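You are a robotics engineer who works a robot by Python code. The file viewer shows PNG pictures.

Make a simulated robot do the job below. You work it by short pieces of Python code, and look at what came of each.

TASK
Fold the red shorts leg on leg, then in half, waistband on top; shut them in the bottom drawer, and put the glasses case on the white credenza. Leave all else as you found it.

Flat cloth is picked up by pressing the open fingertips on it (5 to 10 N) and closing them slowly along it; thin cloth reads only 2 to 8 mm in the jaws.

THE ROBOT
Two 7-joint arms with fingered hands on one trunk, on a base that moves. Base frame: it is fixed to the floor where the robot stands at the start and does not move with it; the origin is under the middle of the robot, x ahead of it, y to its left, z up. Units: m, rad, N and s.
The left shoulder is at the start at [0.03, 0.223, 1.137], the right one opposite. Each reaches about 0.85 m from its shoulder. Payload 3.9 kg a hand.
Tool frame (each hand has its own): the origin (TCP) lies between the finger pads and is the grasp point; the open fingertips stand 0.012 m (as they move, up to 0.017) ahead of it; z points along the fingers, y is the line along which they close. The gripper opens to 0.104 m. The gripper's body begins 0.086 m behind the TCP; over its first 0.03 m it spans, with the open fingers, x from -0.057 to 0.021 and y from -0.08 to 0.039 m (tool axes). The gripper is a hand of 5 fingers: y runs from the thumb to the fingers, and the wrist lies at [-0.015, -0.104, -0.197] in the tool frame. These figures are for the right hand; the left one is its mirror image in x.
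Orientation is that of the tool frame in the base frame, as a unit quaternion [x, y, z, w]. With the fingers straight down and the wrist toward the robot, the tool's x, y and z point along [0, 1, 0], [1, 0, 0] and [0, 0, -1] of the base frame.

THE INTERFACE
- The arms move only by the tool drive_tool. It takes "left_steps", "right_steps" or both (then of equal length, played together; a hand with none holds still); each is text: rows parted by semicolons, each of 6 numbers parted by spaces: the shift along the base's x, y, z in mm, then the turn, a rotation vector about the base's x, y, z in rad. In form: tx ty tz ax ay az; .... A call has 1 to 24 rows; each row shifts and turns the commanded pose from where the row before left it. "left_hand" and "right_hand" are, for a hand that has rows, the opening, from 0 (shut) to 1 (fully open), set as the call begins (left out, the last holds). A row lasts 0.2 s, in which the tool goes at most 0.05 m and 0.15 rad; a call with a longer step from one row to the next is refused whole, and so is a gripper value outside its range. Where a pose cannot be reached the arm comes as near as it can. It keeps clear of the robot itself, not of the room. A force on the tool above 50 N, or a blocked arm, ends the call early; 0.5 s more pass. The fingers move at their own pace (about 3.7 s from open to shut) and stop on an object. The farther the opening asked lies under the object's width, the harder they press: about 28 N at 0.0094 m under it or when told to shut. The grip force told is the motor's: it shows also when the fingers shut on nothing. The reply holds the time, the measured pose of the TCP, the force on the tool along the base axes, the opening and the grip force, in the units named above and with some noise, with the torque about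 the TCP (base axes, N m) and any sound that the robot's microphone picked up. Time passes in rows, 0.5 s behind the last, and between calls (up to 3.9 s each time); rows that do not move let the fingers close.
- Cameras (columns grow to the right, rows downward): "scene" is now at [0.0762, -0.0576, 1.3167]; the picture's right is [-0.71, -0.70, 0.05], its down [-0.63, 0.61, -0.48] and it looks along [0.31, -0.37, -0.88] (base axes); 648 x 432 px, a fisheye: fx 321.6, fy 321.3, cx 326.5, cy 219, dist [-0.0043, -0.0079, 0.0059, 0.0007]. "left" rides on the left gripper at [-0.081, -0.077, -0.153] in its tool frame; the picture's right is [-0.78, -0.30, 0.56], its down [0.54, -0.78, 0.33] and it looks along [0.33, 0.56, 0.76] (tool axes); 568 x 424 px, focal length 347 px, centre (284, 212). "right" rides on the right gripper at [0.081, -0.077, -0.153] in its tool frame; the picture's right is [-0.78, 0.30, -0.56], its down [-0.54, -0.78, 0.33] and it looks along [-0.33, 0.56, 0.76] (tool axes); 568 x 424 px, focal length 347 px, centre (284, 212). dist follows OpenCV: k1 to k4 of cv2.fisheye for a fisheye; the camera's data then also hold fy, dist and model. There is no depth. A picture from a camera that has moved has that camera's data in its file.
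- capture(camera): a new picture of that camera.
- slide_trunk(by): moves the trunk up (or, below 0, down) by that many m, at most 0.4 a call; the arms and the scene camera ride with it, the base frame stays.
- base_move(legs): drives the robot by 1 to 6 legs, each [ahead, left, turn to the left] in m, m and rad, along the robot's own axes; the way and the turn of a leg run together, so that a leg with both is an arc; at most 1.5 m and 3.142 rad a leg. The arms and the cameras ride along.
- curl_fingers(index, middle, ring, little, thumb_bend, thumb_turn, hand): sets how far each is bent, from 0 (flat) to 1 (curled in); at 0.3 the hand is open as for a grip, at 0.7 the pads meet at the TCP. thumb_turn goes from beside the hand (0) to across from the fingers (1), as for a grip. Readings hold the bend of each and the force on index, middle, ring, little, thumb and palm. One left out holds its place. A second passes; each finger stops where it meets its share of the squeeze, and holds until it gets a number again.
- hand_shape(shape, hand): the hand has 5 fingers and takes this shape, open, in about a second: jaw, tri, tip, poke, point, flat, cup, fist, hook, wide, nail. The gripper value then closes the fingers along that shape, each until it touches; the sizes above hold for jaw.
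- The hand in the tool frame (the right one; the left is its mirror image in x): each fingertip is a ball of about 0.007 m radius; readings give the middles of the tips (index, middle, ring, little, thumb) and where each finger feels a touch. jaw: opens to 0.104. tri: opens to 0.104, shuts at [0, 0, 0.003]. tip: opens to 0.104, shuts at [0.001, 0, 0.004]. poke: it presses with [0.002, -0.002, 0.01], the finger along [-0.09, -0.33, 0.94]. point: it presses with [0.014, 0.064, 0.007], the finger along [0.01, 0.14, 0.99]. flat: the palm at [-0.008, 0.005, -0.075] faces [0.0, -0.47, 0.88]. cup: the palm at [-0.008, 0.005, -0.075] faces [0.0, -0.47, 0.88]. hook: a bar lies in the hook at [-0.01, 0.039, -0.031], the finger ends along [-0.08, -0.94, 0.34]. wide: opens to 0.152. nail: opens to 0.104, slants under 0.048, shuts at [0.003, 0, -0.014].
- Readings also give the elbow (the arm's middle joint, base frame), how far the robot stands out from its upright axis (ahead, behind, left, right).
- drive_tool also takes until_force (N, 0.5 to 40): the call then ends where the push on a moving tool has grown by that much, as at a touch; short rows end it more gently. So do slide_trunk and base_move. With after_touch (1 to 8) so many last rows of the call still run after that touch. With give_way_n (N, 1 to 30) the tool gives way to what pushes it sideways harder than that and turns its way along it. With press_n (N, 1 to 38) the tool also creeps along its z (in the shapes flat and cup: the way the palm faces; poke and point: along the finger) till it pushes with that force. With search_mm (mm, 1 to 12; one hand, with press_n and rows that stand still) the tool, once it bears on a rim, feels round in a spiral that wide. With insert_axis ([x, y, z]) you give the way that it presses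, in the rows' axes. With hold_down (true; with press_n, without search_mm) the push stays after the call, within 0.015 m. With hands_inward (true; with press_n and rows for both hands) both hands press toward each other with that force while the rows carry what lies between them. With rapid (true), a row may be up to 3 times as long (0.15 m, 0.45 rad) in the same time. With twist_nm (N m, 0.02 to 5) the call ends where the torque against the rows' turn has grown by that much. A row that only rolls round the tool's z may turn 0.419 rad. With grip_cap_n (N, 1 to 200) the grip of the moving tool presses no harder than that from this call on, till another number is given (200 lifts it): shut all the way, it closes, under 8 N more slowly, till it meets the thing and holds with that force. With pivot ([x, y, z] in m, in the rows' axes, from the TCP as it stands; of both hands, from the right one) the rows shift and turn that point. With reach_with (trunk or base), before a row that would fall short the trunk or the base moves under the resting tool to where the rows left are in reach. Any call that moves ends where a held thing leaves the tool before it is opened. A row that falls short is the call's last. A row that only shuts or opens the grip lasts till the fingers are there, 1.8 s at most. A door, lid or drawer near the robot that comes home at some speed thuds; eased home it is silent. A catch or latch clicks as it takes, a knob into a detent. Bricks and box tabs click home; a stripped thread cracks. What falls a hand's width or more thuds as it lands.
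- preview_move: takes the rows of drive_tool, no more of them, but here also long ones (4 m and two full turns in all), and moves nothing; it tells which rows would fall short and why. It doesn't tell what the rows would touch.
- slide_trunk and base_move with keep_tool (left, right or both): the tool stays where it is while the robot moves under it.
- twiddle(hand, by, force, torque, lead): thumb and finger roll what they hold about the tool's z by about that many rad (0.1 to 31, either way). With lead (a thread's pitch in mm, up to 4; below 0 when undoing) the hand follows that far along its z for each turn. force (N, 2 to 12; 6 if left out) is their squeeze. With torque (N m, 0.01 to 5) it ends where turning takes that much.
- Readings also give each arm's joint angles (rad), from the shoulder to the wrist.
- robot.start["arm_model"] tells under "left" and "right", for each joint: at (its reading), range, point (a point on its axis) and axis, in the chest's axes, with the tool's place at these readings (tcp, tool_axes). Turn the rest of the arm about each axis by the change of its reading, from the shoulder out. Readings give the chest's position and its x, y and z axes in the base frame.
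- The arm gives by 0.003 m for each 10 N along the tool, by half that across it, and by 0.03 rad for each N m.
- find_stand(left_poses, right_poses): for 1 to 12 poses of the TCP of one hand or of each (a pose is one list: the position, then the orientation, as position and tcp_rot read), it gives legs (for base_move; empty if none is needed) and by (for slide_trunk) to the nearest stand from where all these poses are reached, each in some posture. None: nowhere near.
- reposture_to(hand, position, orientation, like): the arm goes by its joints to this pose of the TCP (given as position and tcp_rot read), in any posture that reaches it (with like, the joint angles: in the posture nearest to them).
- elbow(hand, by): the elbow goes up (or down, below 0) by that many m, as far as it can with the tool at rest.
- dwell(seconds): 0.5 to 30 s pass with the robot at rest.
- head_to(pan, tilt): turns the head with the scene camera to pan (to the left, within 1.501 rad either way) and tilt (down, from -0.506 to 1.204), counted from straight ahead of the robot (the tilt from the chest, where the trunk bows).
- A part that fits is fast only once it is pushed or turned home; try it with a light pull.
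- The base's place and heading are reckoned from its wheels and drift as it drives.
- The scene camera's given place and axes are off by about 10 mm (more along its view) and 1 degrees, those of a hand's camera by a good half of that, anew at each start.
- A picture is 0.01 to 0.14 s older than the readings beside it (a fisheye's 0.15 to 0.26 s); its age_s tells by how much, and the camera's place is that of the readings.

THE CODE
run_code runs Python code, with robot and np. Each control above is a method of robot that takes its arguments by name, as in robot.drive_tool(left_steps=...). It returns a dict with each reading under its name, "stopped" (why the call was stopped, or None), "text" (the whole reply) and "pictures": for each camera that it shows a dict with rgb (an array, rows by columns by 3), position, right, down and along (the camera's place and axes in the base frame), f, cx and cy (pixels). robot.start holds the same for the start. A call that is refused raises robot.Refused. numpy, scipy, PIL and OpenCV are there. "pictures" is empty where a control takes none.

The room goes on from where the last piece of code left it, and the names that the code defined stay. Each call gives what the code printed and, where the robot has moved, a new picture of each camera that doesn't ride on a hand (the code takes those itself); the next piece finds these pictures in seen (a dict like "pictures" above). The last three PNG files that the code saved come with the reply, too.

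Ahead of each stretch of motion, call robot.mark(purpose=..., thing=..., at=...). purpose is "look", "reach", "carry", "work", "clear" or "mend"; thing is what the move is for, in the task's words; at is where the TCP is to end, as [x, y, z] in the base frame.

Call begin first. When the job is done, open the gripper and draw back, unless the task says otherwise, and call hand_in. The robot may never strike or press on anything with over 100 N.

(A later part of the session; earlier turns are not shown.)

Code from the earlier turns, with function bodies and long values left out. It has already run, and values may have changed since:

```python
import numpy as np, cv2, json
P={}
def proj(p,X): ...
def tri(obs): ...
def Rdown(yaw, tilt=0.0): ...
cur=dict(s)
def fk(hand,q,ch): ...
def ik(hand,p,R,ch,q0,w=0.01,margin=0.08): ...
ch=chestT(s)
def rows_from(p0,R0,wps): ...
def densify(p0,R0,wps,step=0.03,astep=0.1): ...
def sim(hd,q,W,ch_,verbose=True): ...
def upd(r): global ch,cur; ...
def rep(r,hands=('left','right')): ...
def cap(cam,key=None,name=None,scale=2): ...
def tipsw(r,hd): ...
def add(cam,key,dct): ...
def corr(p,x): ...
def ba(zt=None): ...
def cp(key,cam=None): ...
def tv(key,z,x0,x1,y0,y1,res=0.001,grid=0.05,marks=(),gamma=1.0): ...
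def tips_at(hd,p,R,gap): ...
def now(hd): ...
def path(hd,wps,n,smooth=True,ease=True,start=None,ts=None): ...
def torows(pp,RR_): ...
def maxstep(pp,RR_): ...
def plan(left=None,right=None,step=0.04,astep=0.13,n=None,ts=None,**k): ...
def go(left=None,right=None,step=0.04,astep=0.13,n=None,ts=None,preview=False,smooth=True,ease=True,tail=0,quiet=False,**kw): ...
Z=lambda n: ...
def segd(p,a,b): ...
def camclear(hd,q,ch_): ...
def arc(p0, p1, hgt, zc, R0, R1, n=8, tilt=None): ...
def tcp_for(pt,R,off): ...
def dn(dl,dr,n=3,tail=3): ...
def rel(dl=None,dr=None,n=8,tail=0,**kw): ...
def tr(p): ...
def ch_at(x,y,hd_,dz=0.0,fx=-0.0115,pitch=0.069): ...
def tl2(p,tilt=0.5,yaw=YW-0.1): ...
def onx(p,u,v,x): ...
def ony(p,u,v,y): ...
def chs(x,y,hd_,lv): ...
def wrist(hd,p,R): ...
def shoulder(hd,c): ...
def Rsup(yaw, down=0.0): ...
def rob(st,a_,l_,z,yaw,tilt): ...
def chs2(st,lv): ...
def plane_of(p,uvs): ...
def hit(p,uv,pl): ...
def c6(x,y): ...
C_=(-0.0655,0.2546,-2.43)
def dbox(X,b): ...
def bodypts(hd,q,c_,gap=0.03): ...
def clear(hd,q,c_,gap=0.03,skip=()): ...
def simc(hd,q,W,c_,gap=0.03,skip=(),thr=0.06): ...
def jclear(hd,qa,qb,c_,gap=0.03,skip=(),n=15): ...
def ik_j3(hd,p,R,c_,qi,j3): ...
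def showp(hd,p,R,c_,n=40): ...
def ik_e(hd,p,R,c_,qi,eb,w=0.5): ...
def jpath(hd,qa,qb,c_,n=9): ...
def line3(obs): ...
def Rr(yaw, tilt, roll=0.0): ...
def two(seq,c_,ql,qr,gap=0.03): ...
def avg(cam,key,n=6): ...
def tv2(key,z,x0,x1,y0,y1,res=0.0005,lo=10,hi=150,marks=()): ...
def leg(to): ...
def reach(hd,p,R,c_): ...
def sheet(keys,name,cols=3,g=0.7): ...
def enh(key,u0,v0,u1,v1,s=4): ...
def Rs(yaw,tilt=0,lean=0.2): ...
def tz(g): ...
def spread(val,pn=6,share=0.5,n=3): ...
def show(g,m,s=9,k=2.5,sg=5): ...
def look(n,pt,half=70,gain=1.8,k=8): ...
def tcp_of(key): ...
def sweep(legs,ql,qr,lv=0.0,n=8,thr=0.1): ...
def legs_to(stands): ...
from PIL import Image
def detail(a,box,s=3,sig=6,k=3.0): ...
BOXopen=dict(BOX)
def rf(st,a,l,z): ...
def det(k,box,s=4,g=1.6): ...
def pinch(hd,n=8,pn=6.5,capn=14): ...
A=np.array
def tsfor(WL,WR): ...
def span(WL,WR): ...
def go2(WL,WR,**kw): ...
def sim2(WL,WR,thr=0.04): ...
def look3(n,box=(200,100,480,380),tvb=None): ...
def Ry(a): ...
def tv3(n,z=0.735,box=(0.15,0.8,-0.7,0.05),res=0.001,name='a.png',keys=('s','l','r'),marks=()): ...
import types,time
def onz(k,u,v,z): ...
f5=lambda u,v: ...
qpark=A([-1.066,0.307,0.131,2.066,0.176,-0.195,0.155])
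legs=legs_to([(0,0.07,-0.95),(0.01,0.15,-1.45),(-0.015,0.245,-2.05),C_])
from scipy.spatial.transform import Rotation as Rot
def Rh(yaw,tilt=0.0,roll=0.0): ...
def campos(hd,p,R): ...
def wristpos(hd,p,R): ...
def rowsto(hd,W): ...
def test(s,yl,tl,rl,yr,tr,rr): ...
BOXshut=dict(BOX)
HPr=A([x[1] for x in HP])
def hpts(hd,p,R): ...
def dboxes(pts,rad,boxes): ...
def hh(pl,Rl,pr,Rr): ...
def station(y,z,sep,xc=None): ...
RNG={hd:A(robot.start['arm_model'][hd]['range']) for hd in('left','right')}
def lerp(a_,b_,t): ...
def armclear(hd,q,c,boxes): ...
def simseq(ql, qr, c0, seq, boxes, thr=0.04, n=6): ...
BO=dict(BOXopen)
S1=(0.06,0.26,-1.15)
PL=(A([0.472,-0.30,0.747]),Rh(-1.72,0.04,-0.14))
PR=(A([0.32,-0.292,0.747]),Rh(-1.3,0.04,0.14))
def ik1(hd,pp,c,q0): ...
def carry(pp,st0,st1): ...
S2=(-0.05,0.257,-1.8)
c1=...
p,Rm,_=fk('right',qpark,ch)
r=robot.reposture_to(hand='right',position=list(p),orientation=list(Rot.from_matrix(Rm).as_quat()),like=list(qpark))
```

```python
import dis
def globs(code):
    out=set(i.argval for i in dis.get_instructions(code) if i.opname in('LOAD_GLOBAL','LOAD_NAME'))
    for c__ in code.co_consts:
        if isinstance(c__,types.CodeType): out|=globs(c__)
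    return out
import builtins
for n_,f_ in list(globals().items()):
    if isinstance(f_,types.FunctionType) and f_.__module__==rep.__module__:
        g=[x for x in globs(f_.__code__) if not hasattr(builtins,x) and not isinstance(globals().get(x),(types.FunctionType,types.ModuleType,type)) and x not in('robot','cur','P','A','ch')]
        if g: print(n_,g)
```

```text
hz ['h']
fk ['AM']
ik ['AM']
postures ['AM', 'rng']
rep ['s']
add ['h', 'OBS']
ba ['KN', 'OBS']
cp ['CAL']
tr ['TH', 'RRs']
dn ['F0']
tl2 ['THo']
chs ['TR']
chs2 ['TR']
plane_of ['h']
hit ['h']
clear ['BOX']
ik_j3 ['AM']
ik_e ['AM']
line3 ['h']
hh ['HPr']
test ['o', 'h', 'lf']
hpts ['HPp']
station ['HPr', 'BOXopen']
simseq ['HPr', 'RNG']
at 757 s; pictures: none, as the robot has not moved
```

```python
s=robot.start
rep(r,('right',))
print(tri([(cp('s157'),263.2,271.5),(cp('l157'),100+652/2,834/2)]), tv2('s157',0.736,0.15,0.6,-0.6,0.05,res=0.002).shape)
legs=legs_to([(0.01,0.15,-1.45),(-0.015,0.245,-2.05),C_]); print(legs)
c_=sweep(legs,A(cur['left_joint angles']),A(cur['right_joint angles']),n=3)
```

```text
t 756.6 stopped None {'stops so far': '2, the hardest at 69 N'}
right p [-0.18, -0.1988, 0.6078] q [0.949, 0.312, 0.018, 0.048] F [1.0, 0.8, -0.2] gap 0.0322 grip 0.0 ff [0.1, 0.0, 0.0, 0.0, 0.1, 0.0]
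     j [-1.065, 0.316, 0.124, 2.072, 0.148, -0.204, 0.19] elbow [-0.409, 0.076, 0.986]
base [-0.0015, 0.077, -0.94] chest [-0.0082, 0.0812, 1.1369] trunk [-0.251, 0.14] out [0.45, 0.39, 0.5, 0.39]
(array([ 0.4473, -0.0621,  0.733 ]), [0.0003, 0.0003]) (225, 325, 3)
[[-0.06438054787131627, 0.03789885381081848, -0.51], [-0.09037200660576634, -0.04216262342373043, -0.5999999999999999], [0.023942623515139812, -0.04583872463393011, -0.38000000000000034]]
[-0.    0.1  -1.11] L [ 0.24 -0.22  0.86] {} R [-0.22 -0.13  0.61] {'kettle': (0.093, 'upper')}
[ 0.    0.13 -1.28] L [ 0.19 -0.23  0.86] {} R [-0.25 -0.07  0.61] {'cab': (0.083, 'hand'), 'h1': (0.099, 'hand')}
[ 0.01  0.15 -1.45] L [ 0.13 -0.23  0.86] {} R [-0.28  0.    0.61] {'cab': (0.065, 'hand')}
[-0.    0.18 -1.65] L [ 0.04 -0.22  0.86] {} R [-0.31  0.09  0.61] {'cab': (0.095, 'hand'), 'cred': (0.077, 'hand')}
[-0.01  0.21 -1.85] L [-0.05 -0.19  0.86] {} R [-0.33  0.19  0.61] {'cred': (0.057, 'hand')}
[-0.02  0.25 -2.05] L [-0.13 -0.14  0.86] {} R [-0.34  0.28  0.61] {'cred': (0.054, 'hand')}
[-0.03  0.25 -2.18] L [-0.19 -0.12  0.86] {} R [-0.35  0.32  0.61] {'cred': (0.043, 'hand')}
[-0.05  0.25 -2.3 ] L [-0.26 -0.09  0.86] {} R [-0.35  0.37  0.61] {'cred': (0.038, 'hand')}
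[-0.07  0.25 -2.43] L [-0.31 -0.06  0.86] {} R [-0.35  0.41  0.61] {'cred': (0.04, 'hand')}
at 757 s; pictures: none, as the robot has not moved
```

```python
r=robot.base_move(legs=legs); upd(r); rep(r)
avg('scene','s161',6)
print([ (k_,np.round(P[k_]['position'],2).tolist(),np.round(P[k_]['along'],2).tolist()) for k_ in P if k_.startswith('s') and k_[1:].isdigit() and P[k_]['position'][1]>0.1][:60])
```

```text
t 761.4 stopped None {'stops so far': '2, the hardest at 69 N'}
left p [-0.3174, -0.0615, 0.8609] q [0.817, -0.568, -0.055, 0.082] F [0.1, 0.0, -0.1] gap 0.0325 grip 0.1 ff [0.0, 0.0, 0.1, 0.1, 0.0, 0.1]
     j [1.052, 0.754, -1.374, 2.382, 0.333, -1.412, 1.215] elbow [0.029, -0.242, 0.998]
right p [-0.3449, 0.4062, 0.6075] q [0.906, -0.42, -0.021, 0.047] F [0.9, -1.0, -0.5] gap 0.0322 grip 0.1 ff [0.0, 0.0, 0.0, 0.1, 0.1, 0.1]
     j [-1.065, 0.318, 0.124, 2.07, 0.148, -0.204, 0.19] elbow [-0.086, 0.653, 0.986]
base [-0.0658, 0.2437, -2.443] chest [-0.0535, 0.2533, 1.1369] trunk [-0.252, 0.139] out [0.45, 0.39, 0.5, 0.39]
[('s30', [-0.05, 0.14, 1.32], [-0.02, -0.54, -0.84]), ('s41', [-0.09, 0.16, 1.32], [-0.02, -0.54, -0.84]), ('s42', [-0.04, 0.16, 1.32], [0.14, -0.52, -0.84]), ('s43', [-0.03, 0.16, 1.32], [0.14, -0.52, -0.84]), ('s46', [-0.03, 0.16, 1.32], [0.14, -0.52, -0.84]), ('s47', [-0.03, 0.16, 1.32], [0.14, -0.52, -0.84]), ('s48', [-0.03, 0.16, 1.32], [0.14, -0.52, -0.84]), ('s49', [-0.04, 0.16, 1.32], [0.15, -0.52, -0.84]), ('s50', [-0.04, 0.16, 1.32], [0.15, -0.52, -0.84]), ('s82', [-0.13, 0.14, 1.26], [0.01, -0.51, -0.86]), ('s83', [-0.13, 0.14, 1.26], [0.01, -0.51, -0.86]), ('s84', [-0.13, 0.14, 1.26], [0.01, -0.51, -0.86]), ('s85', [-0.12, 0.14, 1.26], [0.0, -0.51, -0.86]), ('s86', [-0.13, 0.14, 1.26], [0.0, -0.51, -0.86]), ('s87', [-0.13, 0.14,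 1.26], [0.01, -0.51, -0.86]), ('s114', [-0.11, 0.16, 1.32], [-0.03, -0.54, -0.84]), ('s115', [0.05, 0.19, 1.32], [0.42, -0.34, -0.84]), ('s116', [0.05, 0.19, 1.32], [0.42, -0.34, -0.84]), ('s117', [0.05, 0.19, 1.32], [0.42, -0.34, -0.84]), ('s118', [0.05, 0.19, 1.32], [0.42, -0.34, -0.84]), ('s161', [-0.15, 0.19, 1.33], [-0.52, -0.31, -0.79])]
at 761 s; pictures: scene
```

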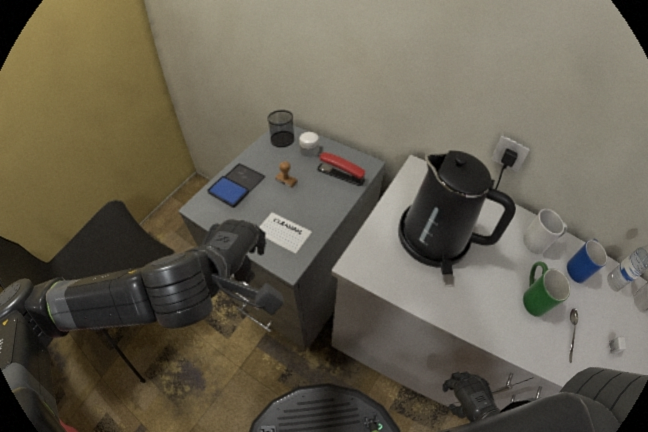

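```python
Image.fromarray(det('s161',(160,180,400,400),5,1.5)).save('a.png')
print(onz('s161',293.5,283.5,0.657),onz('s161',180,211.5,0.657),onz('s161',333,270.5,0.72))
print([ (k_,np.round(P[k_]['position'],2).tolist(),np.round(P[k_]['along'],2).tolist()) for k_ in P if k_.startswith('s') and k_[1:].isdigit() and P[k_]['position'][2]<1.2][:60])
```

```text
[-0.3932 -0.049   0.657 ] [-0.3912 -0.4599  0.657 ] [-0.4435  0.0272  0.72  ]
[('s31', [-0.19, 0.08, 1.09], [0.17, -0.38, -0.91]), ('s32', [-0.24, 0.03, 0.97], [0.29, -0.27, -0.92]), ('s33', [-0.24, 0.03, 0.97], [0.29, -0.27, -0.92]), ('s35', [-0.24, 0.03, 0.97], [0.29, -0.28, -0.92]), ('s36', [-0.24, 0.03, 0.97], [0.29, -0.27, -0.92]), ('s39', [-0.24, 0.03, 0.97], [0.29, -0.27, -0.92]), ('s40', [-0.24, 0.03, 0.97], [0.29, -0.27, -0.92]), ('s51', [-0.14, -0.01, 0.97], [0.36, -0.17, -0.92]), ('s52', [-0.14, -0.01, 0.97], [0.36, -0.17, -0.92]), ('s53', [-0.14, -0.01, 0.97], [0.36, -0.17, -0.92]), ('s54', [-0.14, -0.01, 0.97], [0.36, -0.17, -0.92]), ('s55', [-0.14, -0.01, 0.97], [0.36, -0.17, -0.92]), ('s56', [-0.14, -0.01, 0.97], [0.36, -0.17, -0.92]), ('s57', [-0.14, -0.01, 0.97], [0.36, -0.17, -0.92]), ('s58', [-0.14, -0.01, 0.97], [0.36, -0.17, -0.92]), ('s59', [-0.14, -0.01, 0.97], [0.36, -0.17, -0.92]), ('s60', [-0.14, -0.01, 0.97], [0.36, -0.17, -0.92]), ('s61', [-0.14, -0.01, 0.97], [0.36, -0.17, -0.92]), ('s62', [-0.14, -0.01, 0.97], [0.36, -0.17, -0.92]), ('s64', [-0.14, -0.01, 0.97], [0.36, -0.17, -0.92]), ('s65', [-0.26, 0.04, 0.97], [0.28, -0.28, -0.92]), ('s66', [-0.26, 0.04, 0.97], [0.28, -0.28, -0.92]), ('s67', [-0.26, 0.03, 0.97], [0.28, -0.28, -0.92]), ('s69', [-0.26, 0.03, 0.97], [0.28, -0.28, -0.92]), ('s70', [-0.26, 0.03, 0.97], [0.28, -0.28, -0.92]), ('s71', [-0.26, 0.03, 0.97], [0.28, -0.28, -0.92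]), ('s72', [-0.26, 0.04, 0.97], [0.28, -0.28, -0.92]), ('s73', [-0.26, 0.03, 0.97], [0.28, -0.28, -0.92]), ('s77', [-0.26, 0.03, 0.97], [0.29, -0.28, -0.92]), ('s80', [-0.26, 0.03, 0.97], [0.29, -0.28, -0.92]), ('s81', [-0.26, 0.03, 0.97], [0.28, -0.28, -0.92]), ('s88', [-0.18, 0.1, 1.14], [0.12, -0.42, -0.9]), ('s89', [-0.26, 0.03, 0.97], [0.29, -0.28, -0.92]), ('s90', [-0.26, 0.03, 0.97], [0.29, -0.28, -0.92]), ('s91', [-0.26, 0.03, 0.97], [0.29, -0.28, -0.92]), ('s92', [-0.26, 0.03, 0.97], [0.29, -0.28, -0.92]), ('s95', [-0.26, 0.03, 0.97], [0.29, -0.28, -0.92]), ('s98', [-0.26, 0.03, 0.97], [0.29, -0.28, -0.92]), ('s99', [-0.26, 0.03, 0.97], [0.29, -0.28, -0.92]), ('s100', [-0.26, 0.03, 0.97], [0.29, -0.28, -0.92]), ('s103', [-0.26, 0.03, 0.97], [0.29, -0.28, -0.92]), ('s104', [-0.26, 0.03, 0.97], [0.29, -0.28, -0.92]), ('s105', [-0.26, 0.03, 0.97], [0.29, -0.28, -0.92]), ('s106', [-0.26, 0.03, 0.97], [0.29, -0.28, -0.92]), ('s107', [-0.26, 0.03, 0.97], [0.29, -0.28, -0.92]), ('s112', [-0.26, 0.03, 0.97], [0.29, -0.28, -0.92]), ('s113', [-0.26, 0.03, 0.97], [0.29, -0.28, -0.92])]
at 761 s; pictures: a.png
```

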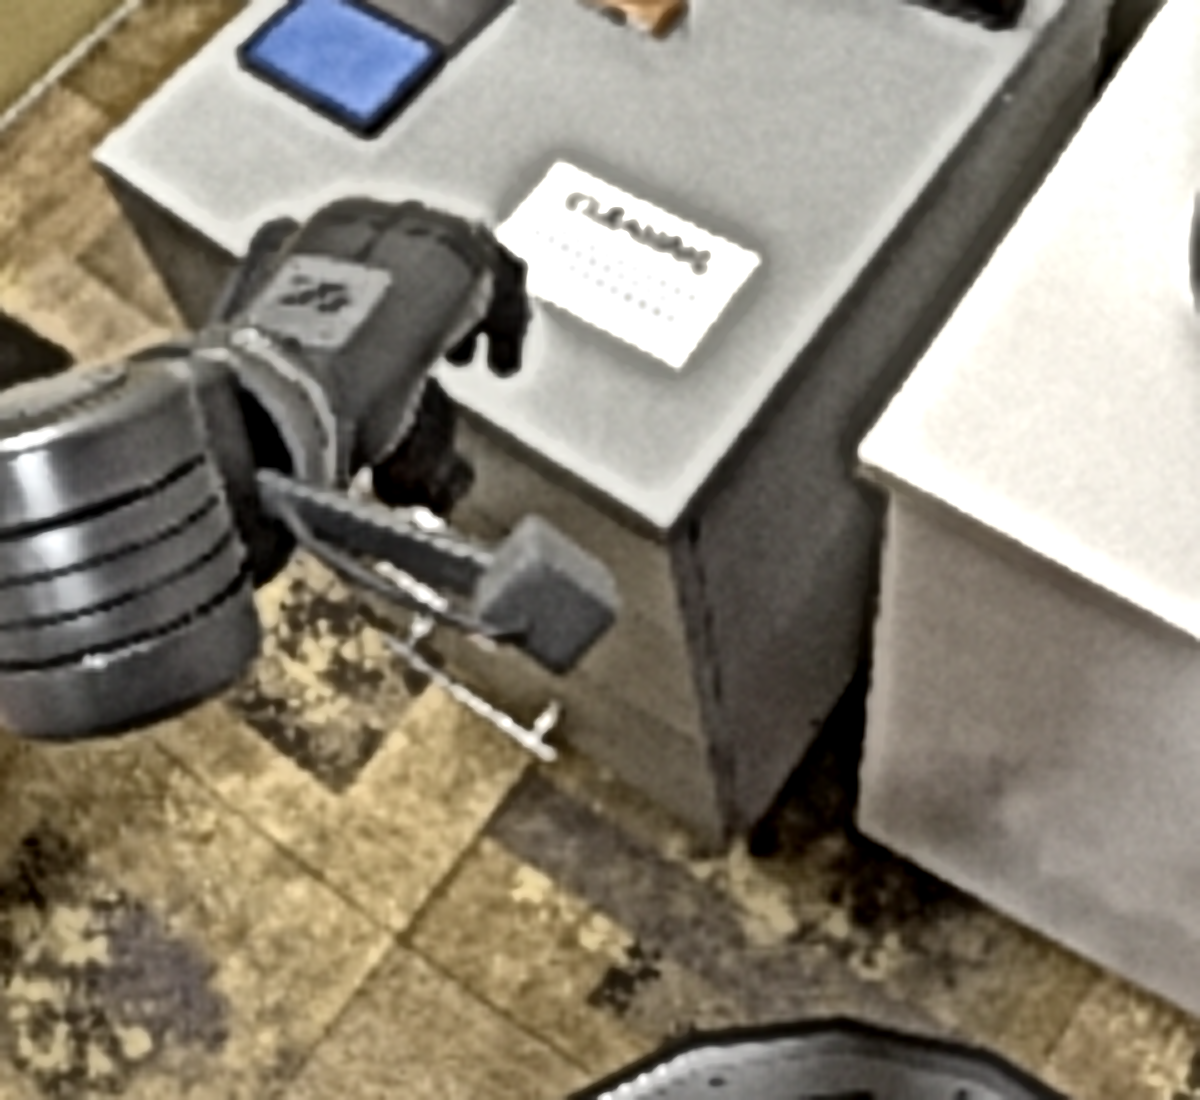

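```python
Image.fromarray(np.hstack([det('s33',(0,0,648,432),1.5,1.6),det('s40',(0,0,648,432),1.5,1.6)])).save('a.png')
print(P['s33'].keys())
```

```text
dict_keys(['position', 'right', 'down', 'along', 'f', 'cx', 'cy', 'fy', 'dist', 'model', 'age_s', 'rgb'])
at 761 s; pictures: a.png
```

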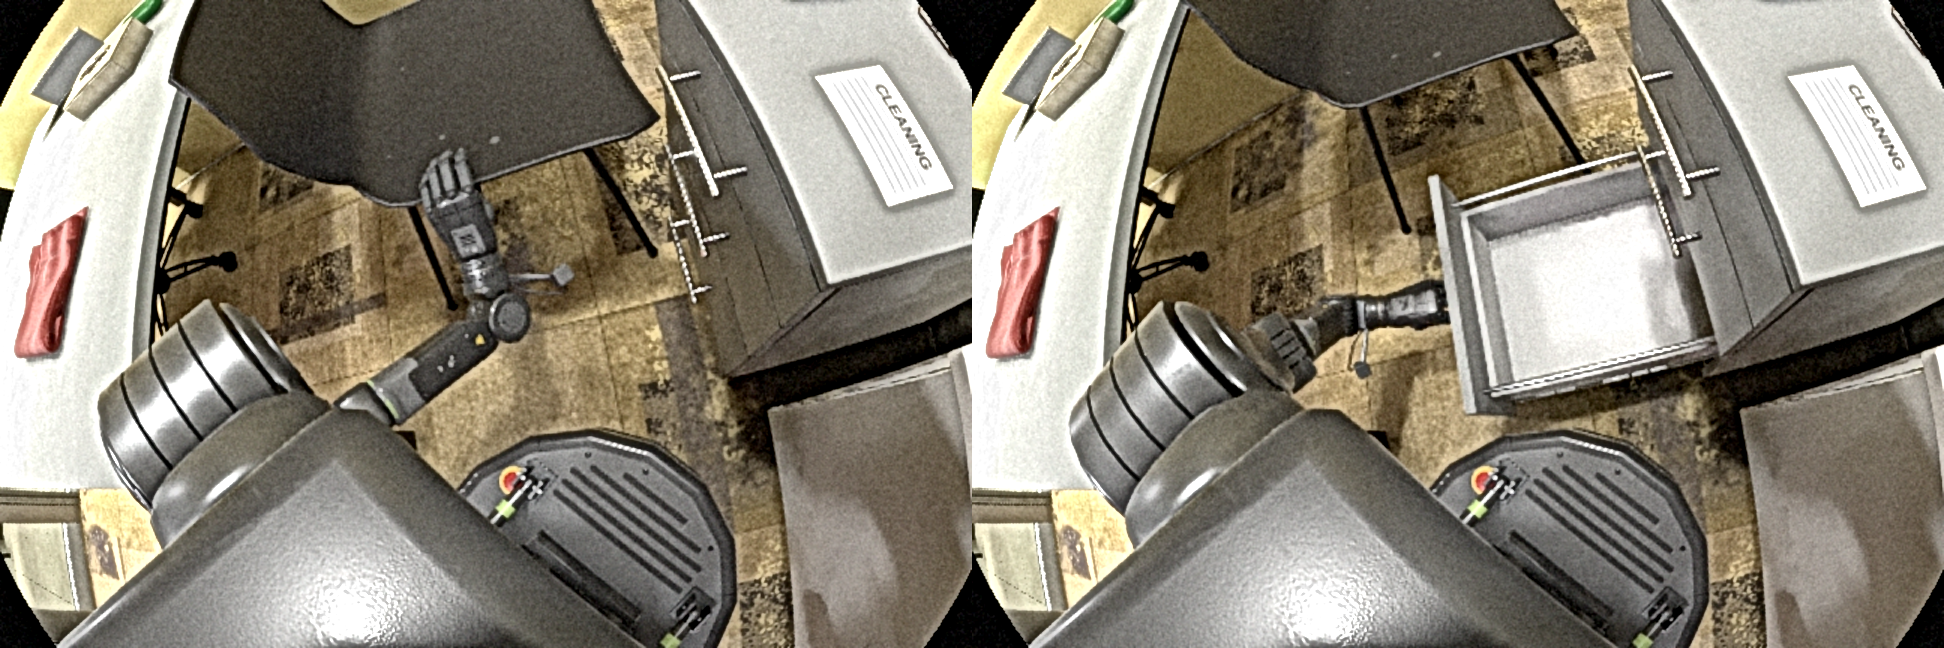

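```python
print(onz('s40',(1429-972)/1.5,180/1.5,0.30),onz('s40',(1465-972)/1.5,413/1.5,0.30))
for k_ in ['l39','l40','l38','l37','l36']:
    if k_ in P:
        pc=P[k_]; Rc=np.stack([pc['right'],pc['down'],pc['along']],1); Rt=A([[-0.78,-0.30,0.56],[0.54,-0.78,0.33],[0.33,0.56,0.76]]).T
        Rtool=Rc@np.linalg.inv(Rt); print(k_,np.round(pc['position']-Rtool@A([-0.081,-0.077,-0.153]),3),np.round(Rtool[:,2],2))
st=tuple(cur['robot x, y, heading'])
W=[(A([-0.26,-0.13,0.78]),Rdown(-2.95,0.3)),(A([-0.23,-0.2,0.62]),Rdown(-3.1,0.4)),(A([-0.23,-0.22,0.56]),Rdown(-3.14,0.45))]
ql=simc('left',A(cur['left_joint angles']),W,ch)
qr=A(cur['right_joint angles'])
BS=dict(BOXshut); BS['items']=BO['items']
def parkpose(c): return fk('right',qr,c)[:2]
seq=[(chs2(st,lv_),(A([-0.23,-0.22,z_]),Rdown(-3.14,0.45)),parkpose(chs2(st,lv_))) for lv_,z_ in[(-0.1,0.47),(-0.2,0.376),(-0.25,0.283)]]
seq+=[(None,(A([-0.32,-0.237,0.215]),Rdown(np.pi,0.45)),seq[-1][2]),(None,(A([-0.351,-0.237,0.16]),Rdown(np.pi,0.45)),seq[-1][2]),(None,(A([-0.15,-0.237,0.16]),Rdown(np.pi,0.45)),seq[-1][2]),(None,(A([0.03,-0.237,0.16]),Rdown(np.pi,0.45)),seq[-1][2])]
_=simseq(ql,qr,ch,seq,BS)
```

```text
[-0.01   -0.4607  0.3   ] [-0.0054 -0.0482  0.3   ]
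l39 [-0.023 -0.24   0.16 ] [-0.43  0.   -0.9 ]
l38 [-0.312 -0.237  0.159] [-0.43  0.   -0.9 ]
l37 [-0.351 -0.237  0.165] [-0.44  0.   -0.9 ]
l36 [-0.27  -0.24   0.249] [-0.43 -0.   -0.9 ]
    [-0.26 -0.13  0.78] [ 0.83  1.14 -1.45  2.26  0.02 -0.72  1.19] err 0.0 elb [ 0.16 -0.24  1.02] {}
    [-0.23 -0.2   0.62] [ 0.2   0.93 -0.87  1.59 -0.57  0.06  1.32] err 0.0 elb [ 0.19 -0.16  0.93] {}
    [-0.23 -0.22  0.56] [ 0.15  0.71 -0.67  1.22 -0.57  0.38  1.1 ] err 0.0 elb [ 0.16 -0.12  0.88] {}
   l [-0.23 -0.22  0.47] [ 0.15  0.71 -0.65  1.24 -0.57  0.38  1.09] mrg 1.11 err 0.000 elb [ 0.16 -0.13  0.79]
   r [-0.339  0.409  0.517] [-1.06  0.32  0.12  2.07  0.15 -0.2   0.19] mrg 0.09 err 0.000 elb [-0.09  0.65  0.91]
      hh 0.517 {'la:table': 0.038}
   l [-0.23  -0.22   0.376] [ 0.31  0.77 -0.48  1.5  -0.58  0.33  1.04] mrg 1.02 err 0.000 elb [ 0.17 -0.14  0.7 ]
   r [-0.217  0.512  0.43 ] [-1.04  0.17  0.22  2.07  0.69 -0.27 -0.46] mrg 0.11 err 0.000 elb [-0.08  0.59  0.92]
      hh 0.526 {'la:table': 0.011}
   l [-0.23  -0.22   0.283] [ 0.58  0.78 -0.37  1.62 -0.6   0.32  1.01] mrg 0.89 err 0.000 elb [ 0.17 -0.15  0.6 ]
   r [-0.093  0.615  0.447] [-1.04  0.17  0.22  2.07  0.69 -0.27 -0.46] mrg 0.11 err 0.000 elb [-0.14  0.55  0.96]
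      hh 0.576 {'la:table': 0.012}
   l [-0.32  -0.237  0.215] [ 0.94  0.55 -0.55  1.21 -0.68  0.38  1.  ] mrg 0.95 err 0.000 elb [ 0.07 -0.15  0.54]
   r [-0.093  0.615  0.447] [-1.04  0.17  0.22  2.07  0.69 -0.27 -0.46] mrg 0.11 err 0.000 elb [-0.14  0.55  0.96]
      hh 0.645 {'lh:h3': 0.032}
   l [-0.351 -0.237  0.16 ] [ 1.1   0.34 -0.49  0.79 -0.67  0.56  0.81] mrg 0.74 err 0.000 elb [-0.01 -0.13  0.52]
   r [-0.093  0.615  0.447] [-1.04  0.17  0.22  2.07  0.69 -0.27 -0.46] mrg 0.11 err 0.000 elb [-0.14  0.55  0.96]
      hh 0.689 {'lh:h3': -0.008, 'lh:cab': 0.02}
   l [-0.15  -0.237  0.16 ] [ 0.73  0.54 -0.28  0.89 -0.54  0.83  0.66] mrg 0.86 err 0.000 elb [ 0.11 -0.12  0.55]
   r [-0.093  0.615  0.447] [-1.04  0.17  0.22  2.07  0.69 -0.27 -0.46] mrg 0.11 err 0.000 elb [-0.14  0.55  0.96]
      hh 0.704 {'lh:h3': 0.013}
   l [ 0.03  -0.237  0.16 ] [ 0.84  0.57 -0.23  0.14 -0.51  1.47  0.4 ] mrg 0.10 err 0.000 elb [ 0.09 -0.14  0.55]
   r [-0.093  0.615  0.447] [-1.04  0.17  0.22  2.07  0.69 -0.27 -0.46] mrg 0.11 err 0.000 elb [-0.14  0.55  0.96]
      hh 0.712 {}
at 761 s; pictures: none, as the robot has not moved
```

```python
Image.fromarray(np.vstack([np.hstack([det(k_,(0,0,568,424),1.2,1.8) for k_ in('l36','l37')]),np.hstack([det(k_,(0,0,568,424),1.2,1.8) for k_ in('l38','l39')])])).save('a.png')
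Image.fromarray(np.hstack([det('s39',(160,80,500,340),2.5,1.8),det('s40',(160,80,500,340),2.5,1.8)])).save('b.png')
```

```text
at 761 s; pictures: a.png, b.png
```

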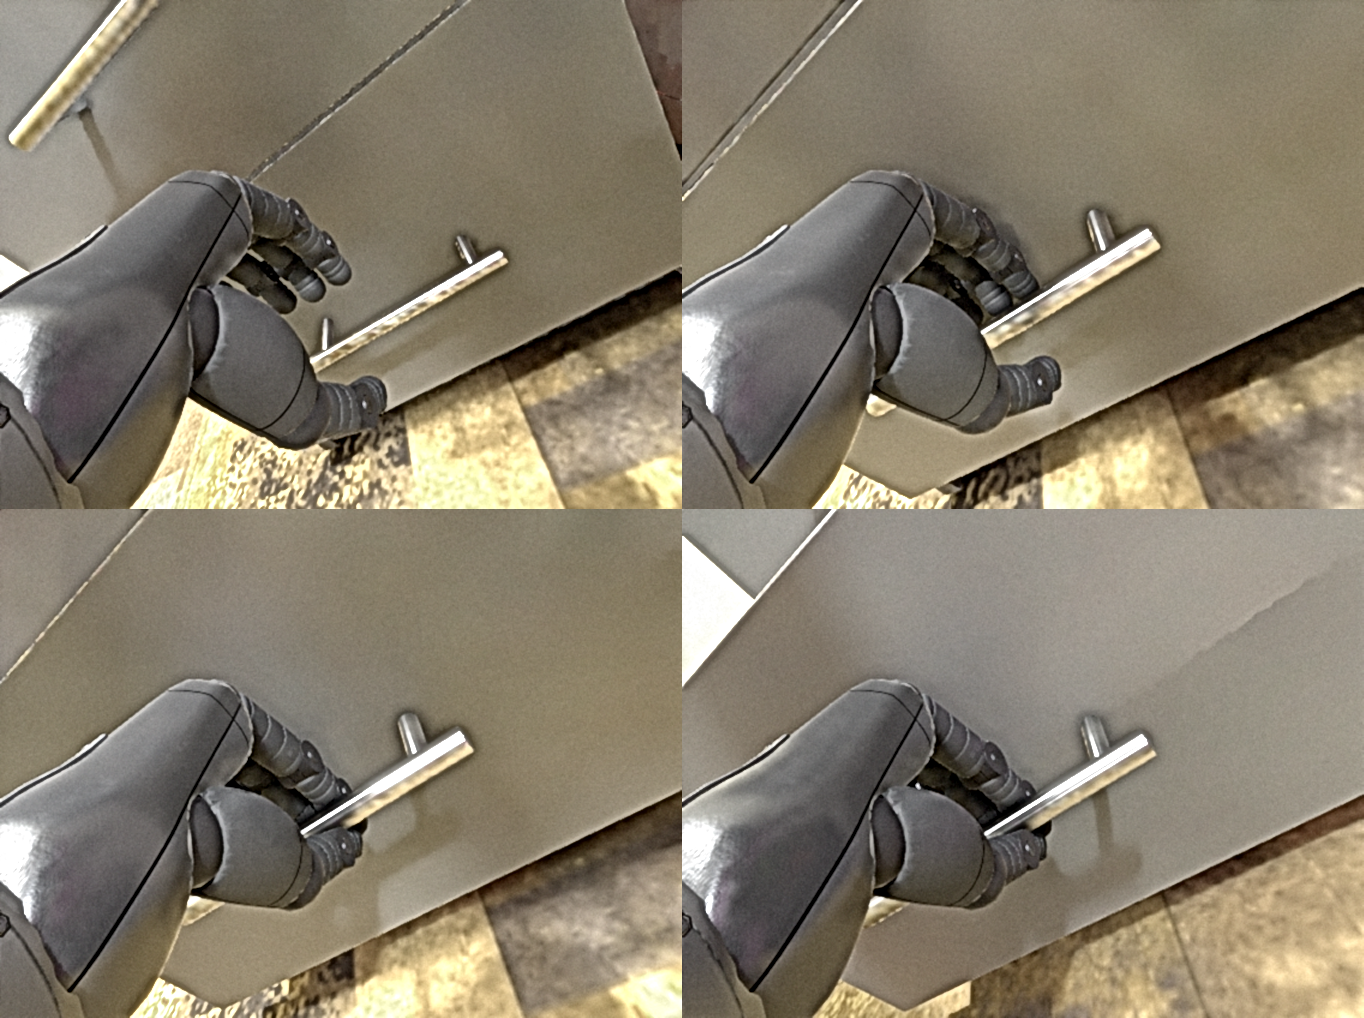

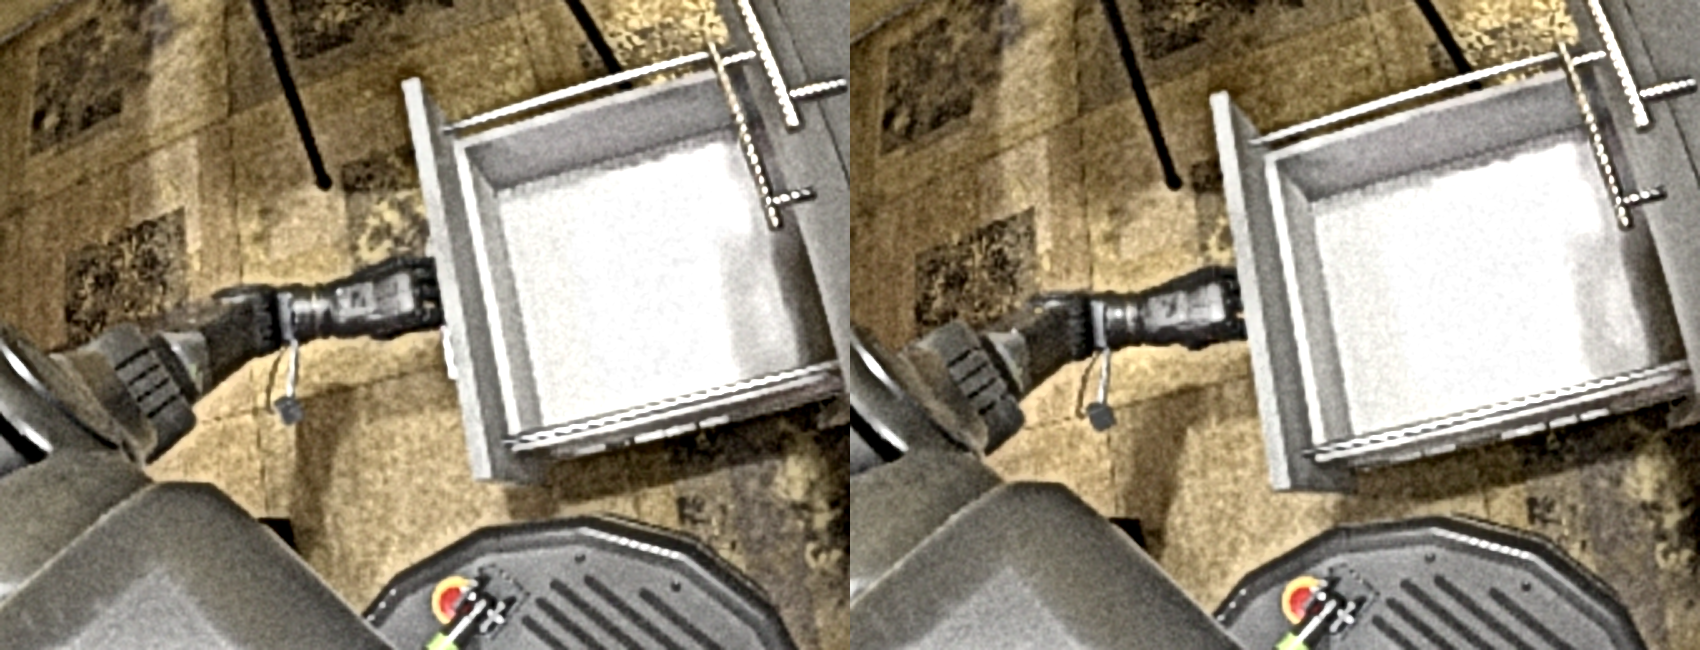

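```python
T0=(A([-0.26,-0.20,0.57]),Rdown(np.pi,0.45))
for q0 in ([0.5,0.35,-0.45,1.1,-0.5,0.2,0.9],[0.5,0.2,-0.1,1.1,-0.7,0.2,0.9],[0.4,0.4,0.1,1.1,-1.0,0.2,0.9]):
    qd=ik1('left',T0,ch,q0); print(np.round(qd,2),np.round(fk('left',qd,ch)[2][3],2))
    qa=A(cur['left_joint angles'])
    print('  ',{k_:v for k_,v in jclear('left',qa,qd,ch).items() if v[0]<0.08},[np.round(fk('left',qa+(qd-qa)*t_,ch)[0],2).tolist() for t_ in(0.25,0.5,0.75)])
    seq=[(chs2(st,lv_),(A([-0.26,-0.20,z_]),Rdown(-3.14,0.45)),parkpose(chs2(st,lv_))) for lv_,z_ in[(-0.2,0.386),(-0.25,0.293)]]
    _=simseq(qd,qr,ch,seq,BS,thr=0.08)
```

```text
[ 0.22  0.71 -0.79  1.29 -0.5   0.27  1.08] [ 0.15 -0.13  0.88]
   {'cab': (0.016, 'hand'), 'h1': (0.034, 'hand')} [[-0.39, -0.11, 0.83], [-0.4, -0.16, 0.77], [-0.36, -0.2, 0.68]]
   l [-0.26  -0.2    0.386] [ 0.38  0.78 -0.61  1.57 -0.53  0.2   1.02] mrg 0.95 err 0.000 elb [ 0.16 -0.15  0.7 ]
   r [-0.217  0.512  0.43 ] [-1.03  0.15  0.23  2.07  0.73 -0.29 -0.51] mrg 0.12 err 0.000 elb [-0.08  0.59  0.92]
      hh 0.499 {'lh:h1': 0.068, 'rh:cred': 0.072, 'la:table': 0.022, 'lh:h2': 0.069}
   l [-0.26  -0.2    0.293] [ 0.65  0.8  -0.49  1.69 -0.56  0.18  1.  ] mrg 0.82 err 0.000 elb [ 0.16 -0.16  0.6 ]
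   r [-0.093  0.615  0.447] [-1.03  0.15  0.23  2.07  0.73 -0.29 -0.51] mrg 0.12 err 0.000 elb [-0.13  0.55  0.96]
      hh 0.553 {'la:table': 0.023, 'lh:h2': 0.068}
[ 0.17  0.67 -0.68  1.29 -0.74  0.3   1.26] [ 0.15 -0.12  0.87]
   {'cab': (0.027, 'hand'), 'h1': (0.036, 'hand')} [[-0.4, -0.11, 0.84], [-0.42, -0.17, 0.79], [-0.37, -0.21, 0.7]]
   l [-0.26  -0.2    0.386] [ 0.34  0.74 -0.53  1.57 -0.77  0.23  1.22] mrg 0.95 err 0.000 elb [ 0.16 -0.14  0.69]
   r [-0.217  0.512  0.43 ] [-1.03  0.15  0.23  2.07  0.73 -0.29 -0.51] mrg 0.12 err 0.000 elb [-0.08  0.59  0.92]
      hh 0.499 {'la:table': 0.021, 'lh:h1': 0.068, 'rh:cred': 0.072, 'lh:h2': 0.069}
   l [-0.26  -0.2    0.293] [ 0.62  0.76 -0.43  1.69 -0.8   0.21  1.2 ] mrg 0.82 err 0.000 elb [ 0.16 -0.15  0.6 ]
   r [-0.093  0.615  0.447] [-1.03  0.15  0.23  2.07  0.73 -0.29 -0.51] mrg 0.12 err 0.000 elb [-0.13  0.55  0.96]
      hh 0.553 {'la:table': 0.023, 'lh:h2': 0.068}
[ 0.1   0.59 -0.51  1.29 -1.05  0.38  1.45] [ 0.15 -0.1   0.86]
   {'cab': (0.022, 'hand'), 'h1': (0.042, 'hand')} [[-0.41, -0.12, 0.87], [-0.43, -0.18, 0.83], [-0.39, -0.22, 0.73]]
   l [-0.26  -0.2    0.386] [ 0.29  0.66 -0.4   1.57 -1.07  0.31  1.44] mrg 0.95 err 0.000 elb [ 0.16 -0.12  0.68]
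   r [-0.217  0.512  0.43 ] [-1.03  0.15  0.23  2.07  0.73 -0.29 -0.51] mrg 0.12 err 0.000 elb [-0.08  0.59  0.92]
      hh 0.499 {'la:table': 0.021, 'lh:h1': 0.068, 'rh:cred': 0.072, 'lh:h2': 0.069}
   l [-0.26  -0.2    0.293] [ 0.57  0.67 -0.31  1.69 -1.1   0.29  1.43] mrg 0.82 err 0.000 elb [ 0.16 -0.12  0.58]
   r [-0.093  0.615  0.447] [-1.03  0.15  0.23  2.07  0.73 -0.29 -0.51] mrg 0.12 err 0.000 elb [-0.13  0.55  0.96]
      hh 0.553 {'la:table': 0.027, 'lh:h2': 0.068}
at 761 s; pictures: none, as the robot has not moved
```

```python
W=[(A([-0.295,-0.14,0.78]),Rdown(-2.85,0.25)),(A([-0.275,-0.23,0.64]),Rdown(-2.95,0.33)),(A([-0.265,-0.275,0.545]),Rdown(-3.0,0.35))]
ql=simc('left',A(cur['left_joint angles']),W,ch)
seq=[(chs2(st,lv_),(A([-0.265,-0.275,z_]),Rdown(-3.0,0.35)),parkpose(chs2(st,lv_))) for lv_,z_ in[(-0.1,0.455),(-0.2,0.361),(-0.25,0.268)]]
seq+=[(None,(A([-0.32,-0.245,0.215]),Rdown(np.pi,0.45)),seq[-1][2]),(None,(A([-0.351,-0.237,0.16]),Rdown(np.pi,0.45)),seq[-1][2]),(None,(A([-0.15,-0.237,0.16]),Rdown(np.pi,0.4)),seq[-1][2]),(None,(A([0.05,-0.237,0.16]),Rdown(np.pi,0.27)),seq[-1][2])]
_=simseq(ql,qr,ch,seq,BS,thr=0.07)
```

```text
[-0.295 -0.14   0.78 ] [ 0.9   1.   -1.43  2.19  0.15 -0.88  1.17] err 0.0 elb [ 0.12 -0.24  1.01] {}
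    [-0.275 -0.23   0.64 ] [ 0.57  0.95 -1.25  1.6  -0.27 -0.21  1.3 ] err 0.0 elb [ 0.14 -0.21  0.96] {}
    [-0.265 -0.275  0.545] [ 0.42  0.68 -0.95  1.04 -0.38  0.24  1.13] err 0.0 elb [ 0.11 -0.16  0.89] {'h1': (0.046, 'hand')}
   l [-0.265 -0.275  0.455] [ 0.42  0.69 -0.93  1.07 -0.38  0.23  1.12] mrg 1.03 err 0.000 elb [ 0.11 -0.16  0.8 ]
   r [-0.339  0.409  0.517] [-1.06  0.32  0.12  2.07  0.15 -0.2   0.19] mrg 0.09 err 0.000 elb [-0.09  0.65  0.91]
      hh 0.543 {'lh:h1': 0.06, 'rh:cred': 0.055}
   l [-0.265 -0.275  0.361] [ 0.59  0.81 -0.76  1.39 -0.41  0.12  1.08] mrg 1.12 err 0.000 elb [ 0.12 -0.19  0.7 ]
   r [-0.217  0.512  0.43 ] [-1.04  0.17  0.22  2.07  0.69 -0.27 -0.46] mrg 0.11 err 0.000 elb [-0.08  0.59  0.92]
      hh 0.553 {'la:table': 0.056, 'lh:h2': 0.06}
   l [-0.265 -0.275  0.268] [ 0.85  0.85 -0.63  1.54 -0.43  0.09  1.06] mrg 0.97 err 0.000 elb [ 0.13 -0.2   0.6 ]
   r [-0.093  0.615  0.447] [-1.04  0.17  0.22  2.07  0.69 -0.27 -0.46] mrg 0.11 err 0.000 elb [-0.14  0.55  0.96]
      hh 0.610 {'la:table': 0.055, 'lh:h2': 0.061}
   l [-0.32  -0.245  0.215] [ 0.99  0.59 -0.64  1.19 -0.5   0.37  0.9 ] mrg 0.99 err 0.000 elb [ 0.06 -0.17  0.55]
   r [-0.093  0.615  0.447] [-1.04  0.17  0.22  2.07  0.69 -0.27 -0.46] mrg 0.11 err 0.000 elb [-0.14  0.55  0.96]
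      hh 0.678 {'lh:h3': 0.032, 'lh:cab': 0.051}
   l [-0.351 -0.237  0.16 ] [ 1.12  0.37 -0.6   0.79 -0.52  0.54  0.75] mrg 0.75 err 0.000 elb [-0.01 -0.14  0.52]
   r [-0.093  0.615  0.447] [-1.04  0.17  0.22  2.07  0.69 -0.27 -0.46] mrg 0.11 err 0.000 elb [-0.14  0.55  0.96]
      hh 0.695 {'lh:cab': 0.02, 'lh:h3': -0.008}
   l [-0.15  -0.237  0.16 ] [ 0.73  0.61 -0.42  0.96 -0.41  0.72  0.64] mrg 0.93 err 0.000 elb [ 0.12 -0.13  0.56]
   r [-0.093  0.615  0.447] [-1.04  0.17  0.22  2.07  0.69 -0.27 -0.46] mrg 0.11 err 0.000 elb [-0.14  0.55  0.96]
      hh 0.701 {'lh:cab': 0.053, 'lh:h3': 0.013}
   l [ 0.05  -0.237  0.16 ] [ 0.53  0.72 -0.31  0.71 -0.35  1.02  0.52] mrg 0.68 err 0.000 elb [ 0.17 -0.13  0.6 ]
   r [-0.093  0.615  0.447] [-1.04  0.17  0.22  2.07  0.69 -0.27 -0.46] mrg 0.11 err 0.000 elb [-0.14  0.55  0.96]
      hh 0.707 {'la:table': 0.059}
at 761 s; pictures: none, as the robot has not moved
```

```python
robot.mark(purpose='reach',thing='bottom drawer',at=[-0.351,-0.237,0.16])
r=go(left=W,step=0.045,left_hand=0.27)
r=robot.head_to(pan=0.5,tilt=0.55); upd(r)
r=robot.slide_trunk(by=-0.17); upd(r); rep(r)
```

```text
t 764.8 stopped None {"left joints allow a turn about the tool's z of": [1.222, -3.665], 'stops so far': '2, the hardest at 69 N'}
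left p [-0.2666, -0.2755, 0.5444] q [0.744, -0.645, -0.114, 0.13] F [0.3, 0.2, 0.0] gap 0.0267 grip 0.0 ff [0.0, 0.0, 0.1, 0.1, 0.0, 0.0]
     j [0.419, 0.679, -0.935, 1.028, -0.415, 0.243, 1.162] elbow [0.103, -0.158, 0.889]
base [-0.0658, 0.2438, -2.443] chest [-0.0539, 0.2531, 1.1365] trunk [-0.252, 0.139] out [0.54, 0.39, 0.49, 0.39]
t 768.9 stopped None {'stops so far': '2, the hardest at 69 N'}
left p [-0.2678, -0.2758, 0.3755] q [0.745, -0.645, -0.113, 0.131] F [0.0, 0.5, 0.0] gap 0.0267 grip 0.2 ff [0.0, 0.0, 0.0, 0.0, 0.0, 0.0]
     j [0.457, 0.86, -0.862, 1.401, -0.093, 0.093, 0.85] elbow [0.123, -0.2, 0.717]
right p [-0.3454, 0.4061, 0.4379] q [0.906, -0.42, -0.02, 0.046] F [0.5, -0.3, -0.2] gap 0.0322 grip 0.0 ff [0.0, 0.0, 0.0, 0.1, 0.0, 0.0]
     j [-1.038, 0.278, 0.161, 2.101, 0.278, -0.002, 0.037] elbow [-0.111, 0.617, 0.858]
base [-0.0658, 0.2438, -2.443] chest [-0.1124, 0.2043, 0.9518] trunk [-0.082, 0.309] out [0.55, 0.45, 0.54, 0.38]
at 769 s; pictures: scene
```

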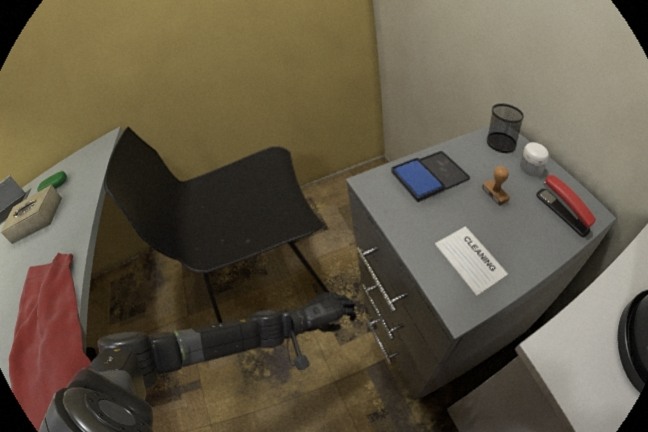

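```python
r=robot.slide_trunk(by=-0.082); upd(r); rep(r)
W=[(A([-0.30,-0.25,0.235]),Rdown(-3.1,0.43)),(A([-0.335,-0.238,0.195]),Rdown(np.pi,0.45))]
q_=simc('left',A(cur['left_joint angles']),W,ch)
r=go(left=W,step=0.025)
avg('left','l162',6); avg('scene','s162',6)
Image.fromarray(det('l162',(0,0,568,424),2,1.8)).save('a.png')
```

```text
t 770.5 stopped None {'stops so far': '2, the hardest at 69 N'}
left p [-0.2679, -0.2765, 0.2938] q [0.744, -0.645, -0.113, 0.132] F [0.2, 0.1, -0.1] gap 0.0267 grip 0.1 ff [0.0, 0.1, 0.0, 0.0, 0.1, 0.0]
     j [0.417, 0.953, -0.682, 1.649, 0.126, 0.016, 0.592] elbow [0.136, -0.217, 0.625]
right p [-0.346, 0.4057, 0.3559] q [0.906, -0.42, -0.022, 0.047] F [1.0, -0.5, -0.4] gap 0.0322 grip 0.1 ff [0.1, 0.0, 0.0, 0.1, 0.0, 0.0]
     j [-1.025, 0.264, 0.18, 2.131, 0.23, 0.154, 0.082] elbow [-0.138, 0.59, 0.803]
base [-0.0659, 0.2438, -2.443] chest [-0.1532, 0.1701, 0.8453] trunk [0.0, 0.391] out [0.55, 0.47, 0.56, 0.37]
    [-0.3   -0.25   0.235] [ 0.54  0.76 -0.81  1.35  0.05  0.25  0.54] err 0.0 elb [ 0.09 -0.2   0.58] {'cab': (0.057, 'hand'), 'h3': (0.059, 'hand')}
    [-0.335 -0.238  0.195] [ 0.66  0.61 -0.9   1.08 -0.    0.37  0.53] err 0.0 elb [ 0.04 -0.19  0.55] {'cab': (0.023, 'hand'), 'h3': (0.015, 'hand')}
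t 773.0 stopped None {"left joints allow a turn about the tool's z of": [4.363, -1.047], 'stops so far': '2, the hardest at 69 N'}
left p [-0.3337, -0.2368, 0.1934] q [0.69, -0.689, -0.158, 0.154] F [0.1, 0.3, -0.2] gap 0.0267 grip 0.1 ff [0.0, 0.0, 0.0, 0.0, 0.0, 0.0]
     j [0.665, 0.611, -0.906, 1.082, 0.005, 0.37, 0.536] elbow [0.039, -0.188, 0.552]
base [-0.0659, 0.2438, -2.443] chest [-0.1539, 0.1699, 0.845] trunk [0.0, 0.391] out [0.57, 0.47, 0.48, 0.37]
at 773 s; pictures: scene, a.png
```

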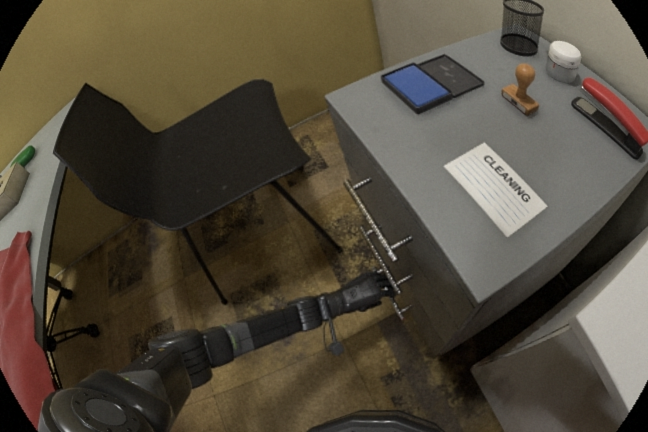

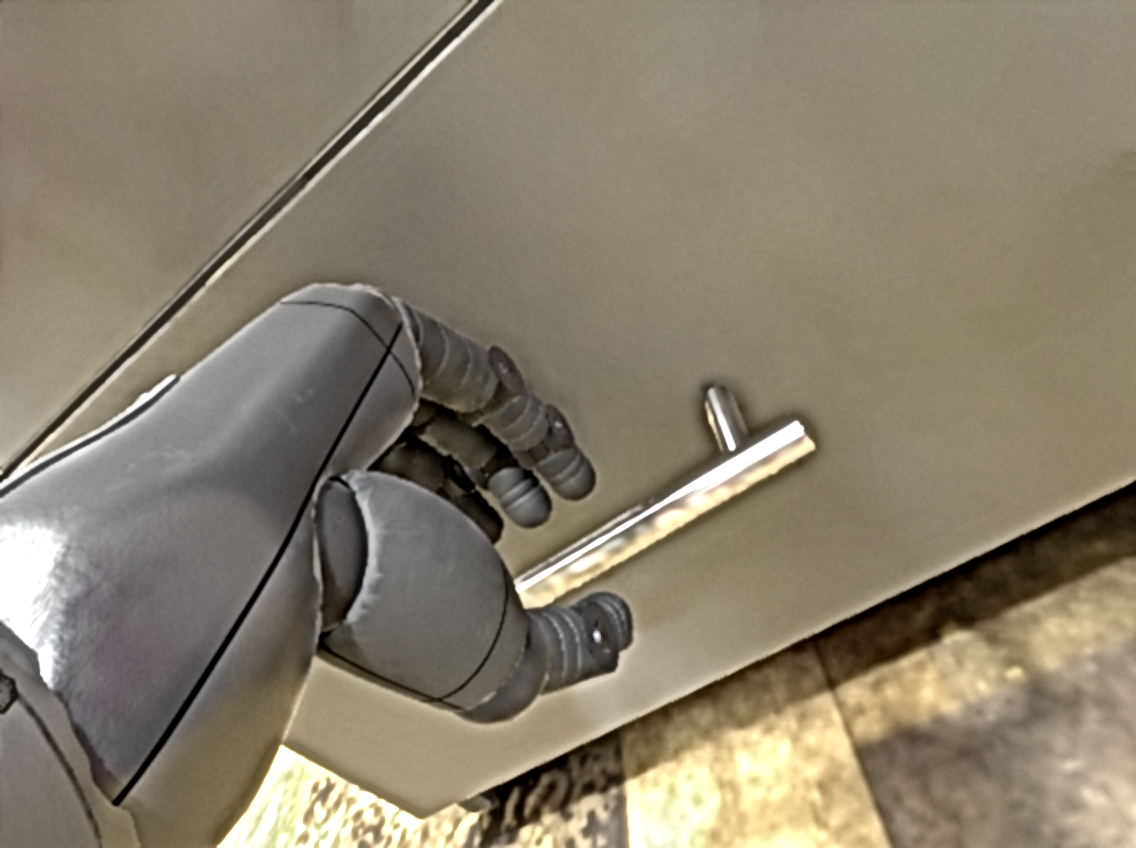

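```python
e,_=tri([(cp('l36'),420.8,215),(cp('l37'),394.2,199.2)]); print(e,_)
print(proj(cp('l162'),e), onz('l162',403.5,217.5,e[2])-e)
print(tipsw(cur,'left'))
```

```text
[-0.3414 -0.1667  0.176 ] [0.0005, 0.0005]
[[410.2702 217.5057]] [-0.0028 -0.003   0.    ]
[[-0.3539 -0.2308  0.1992]
 [-0.3542 -0.2476  0.1988]
 [-0.3536 -0.264   0.2027]
 [-0.3501 -0.2804  0.2142]
 [-0.3152 -0.2366  0.1808]]
at 773 s; pictures: none, as the robot has not moved
```

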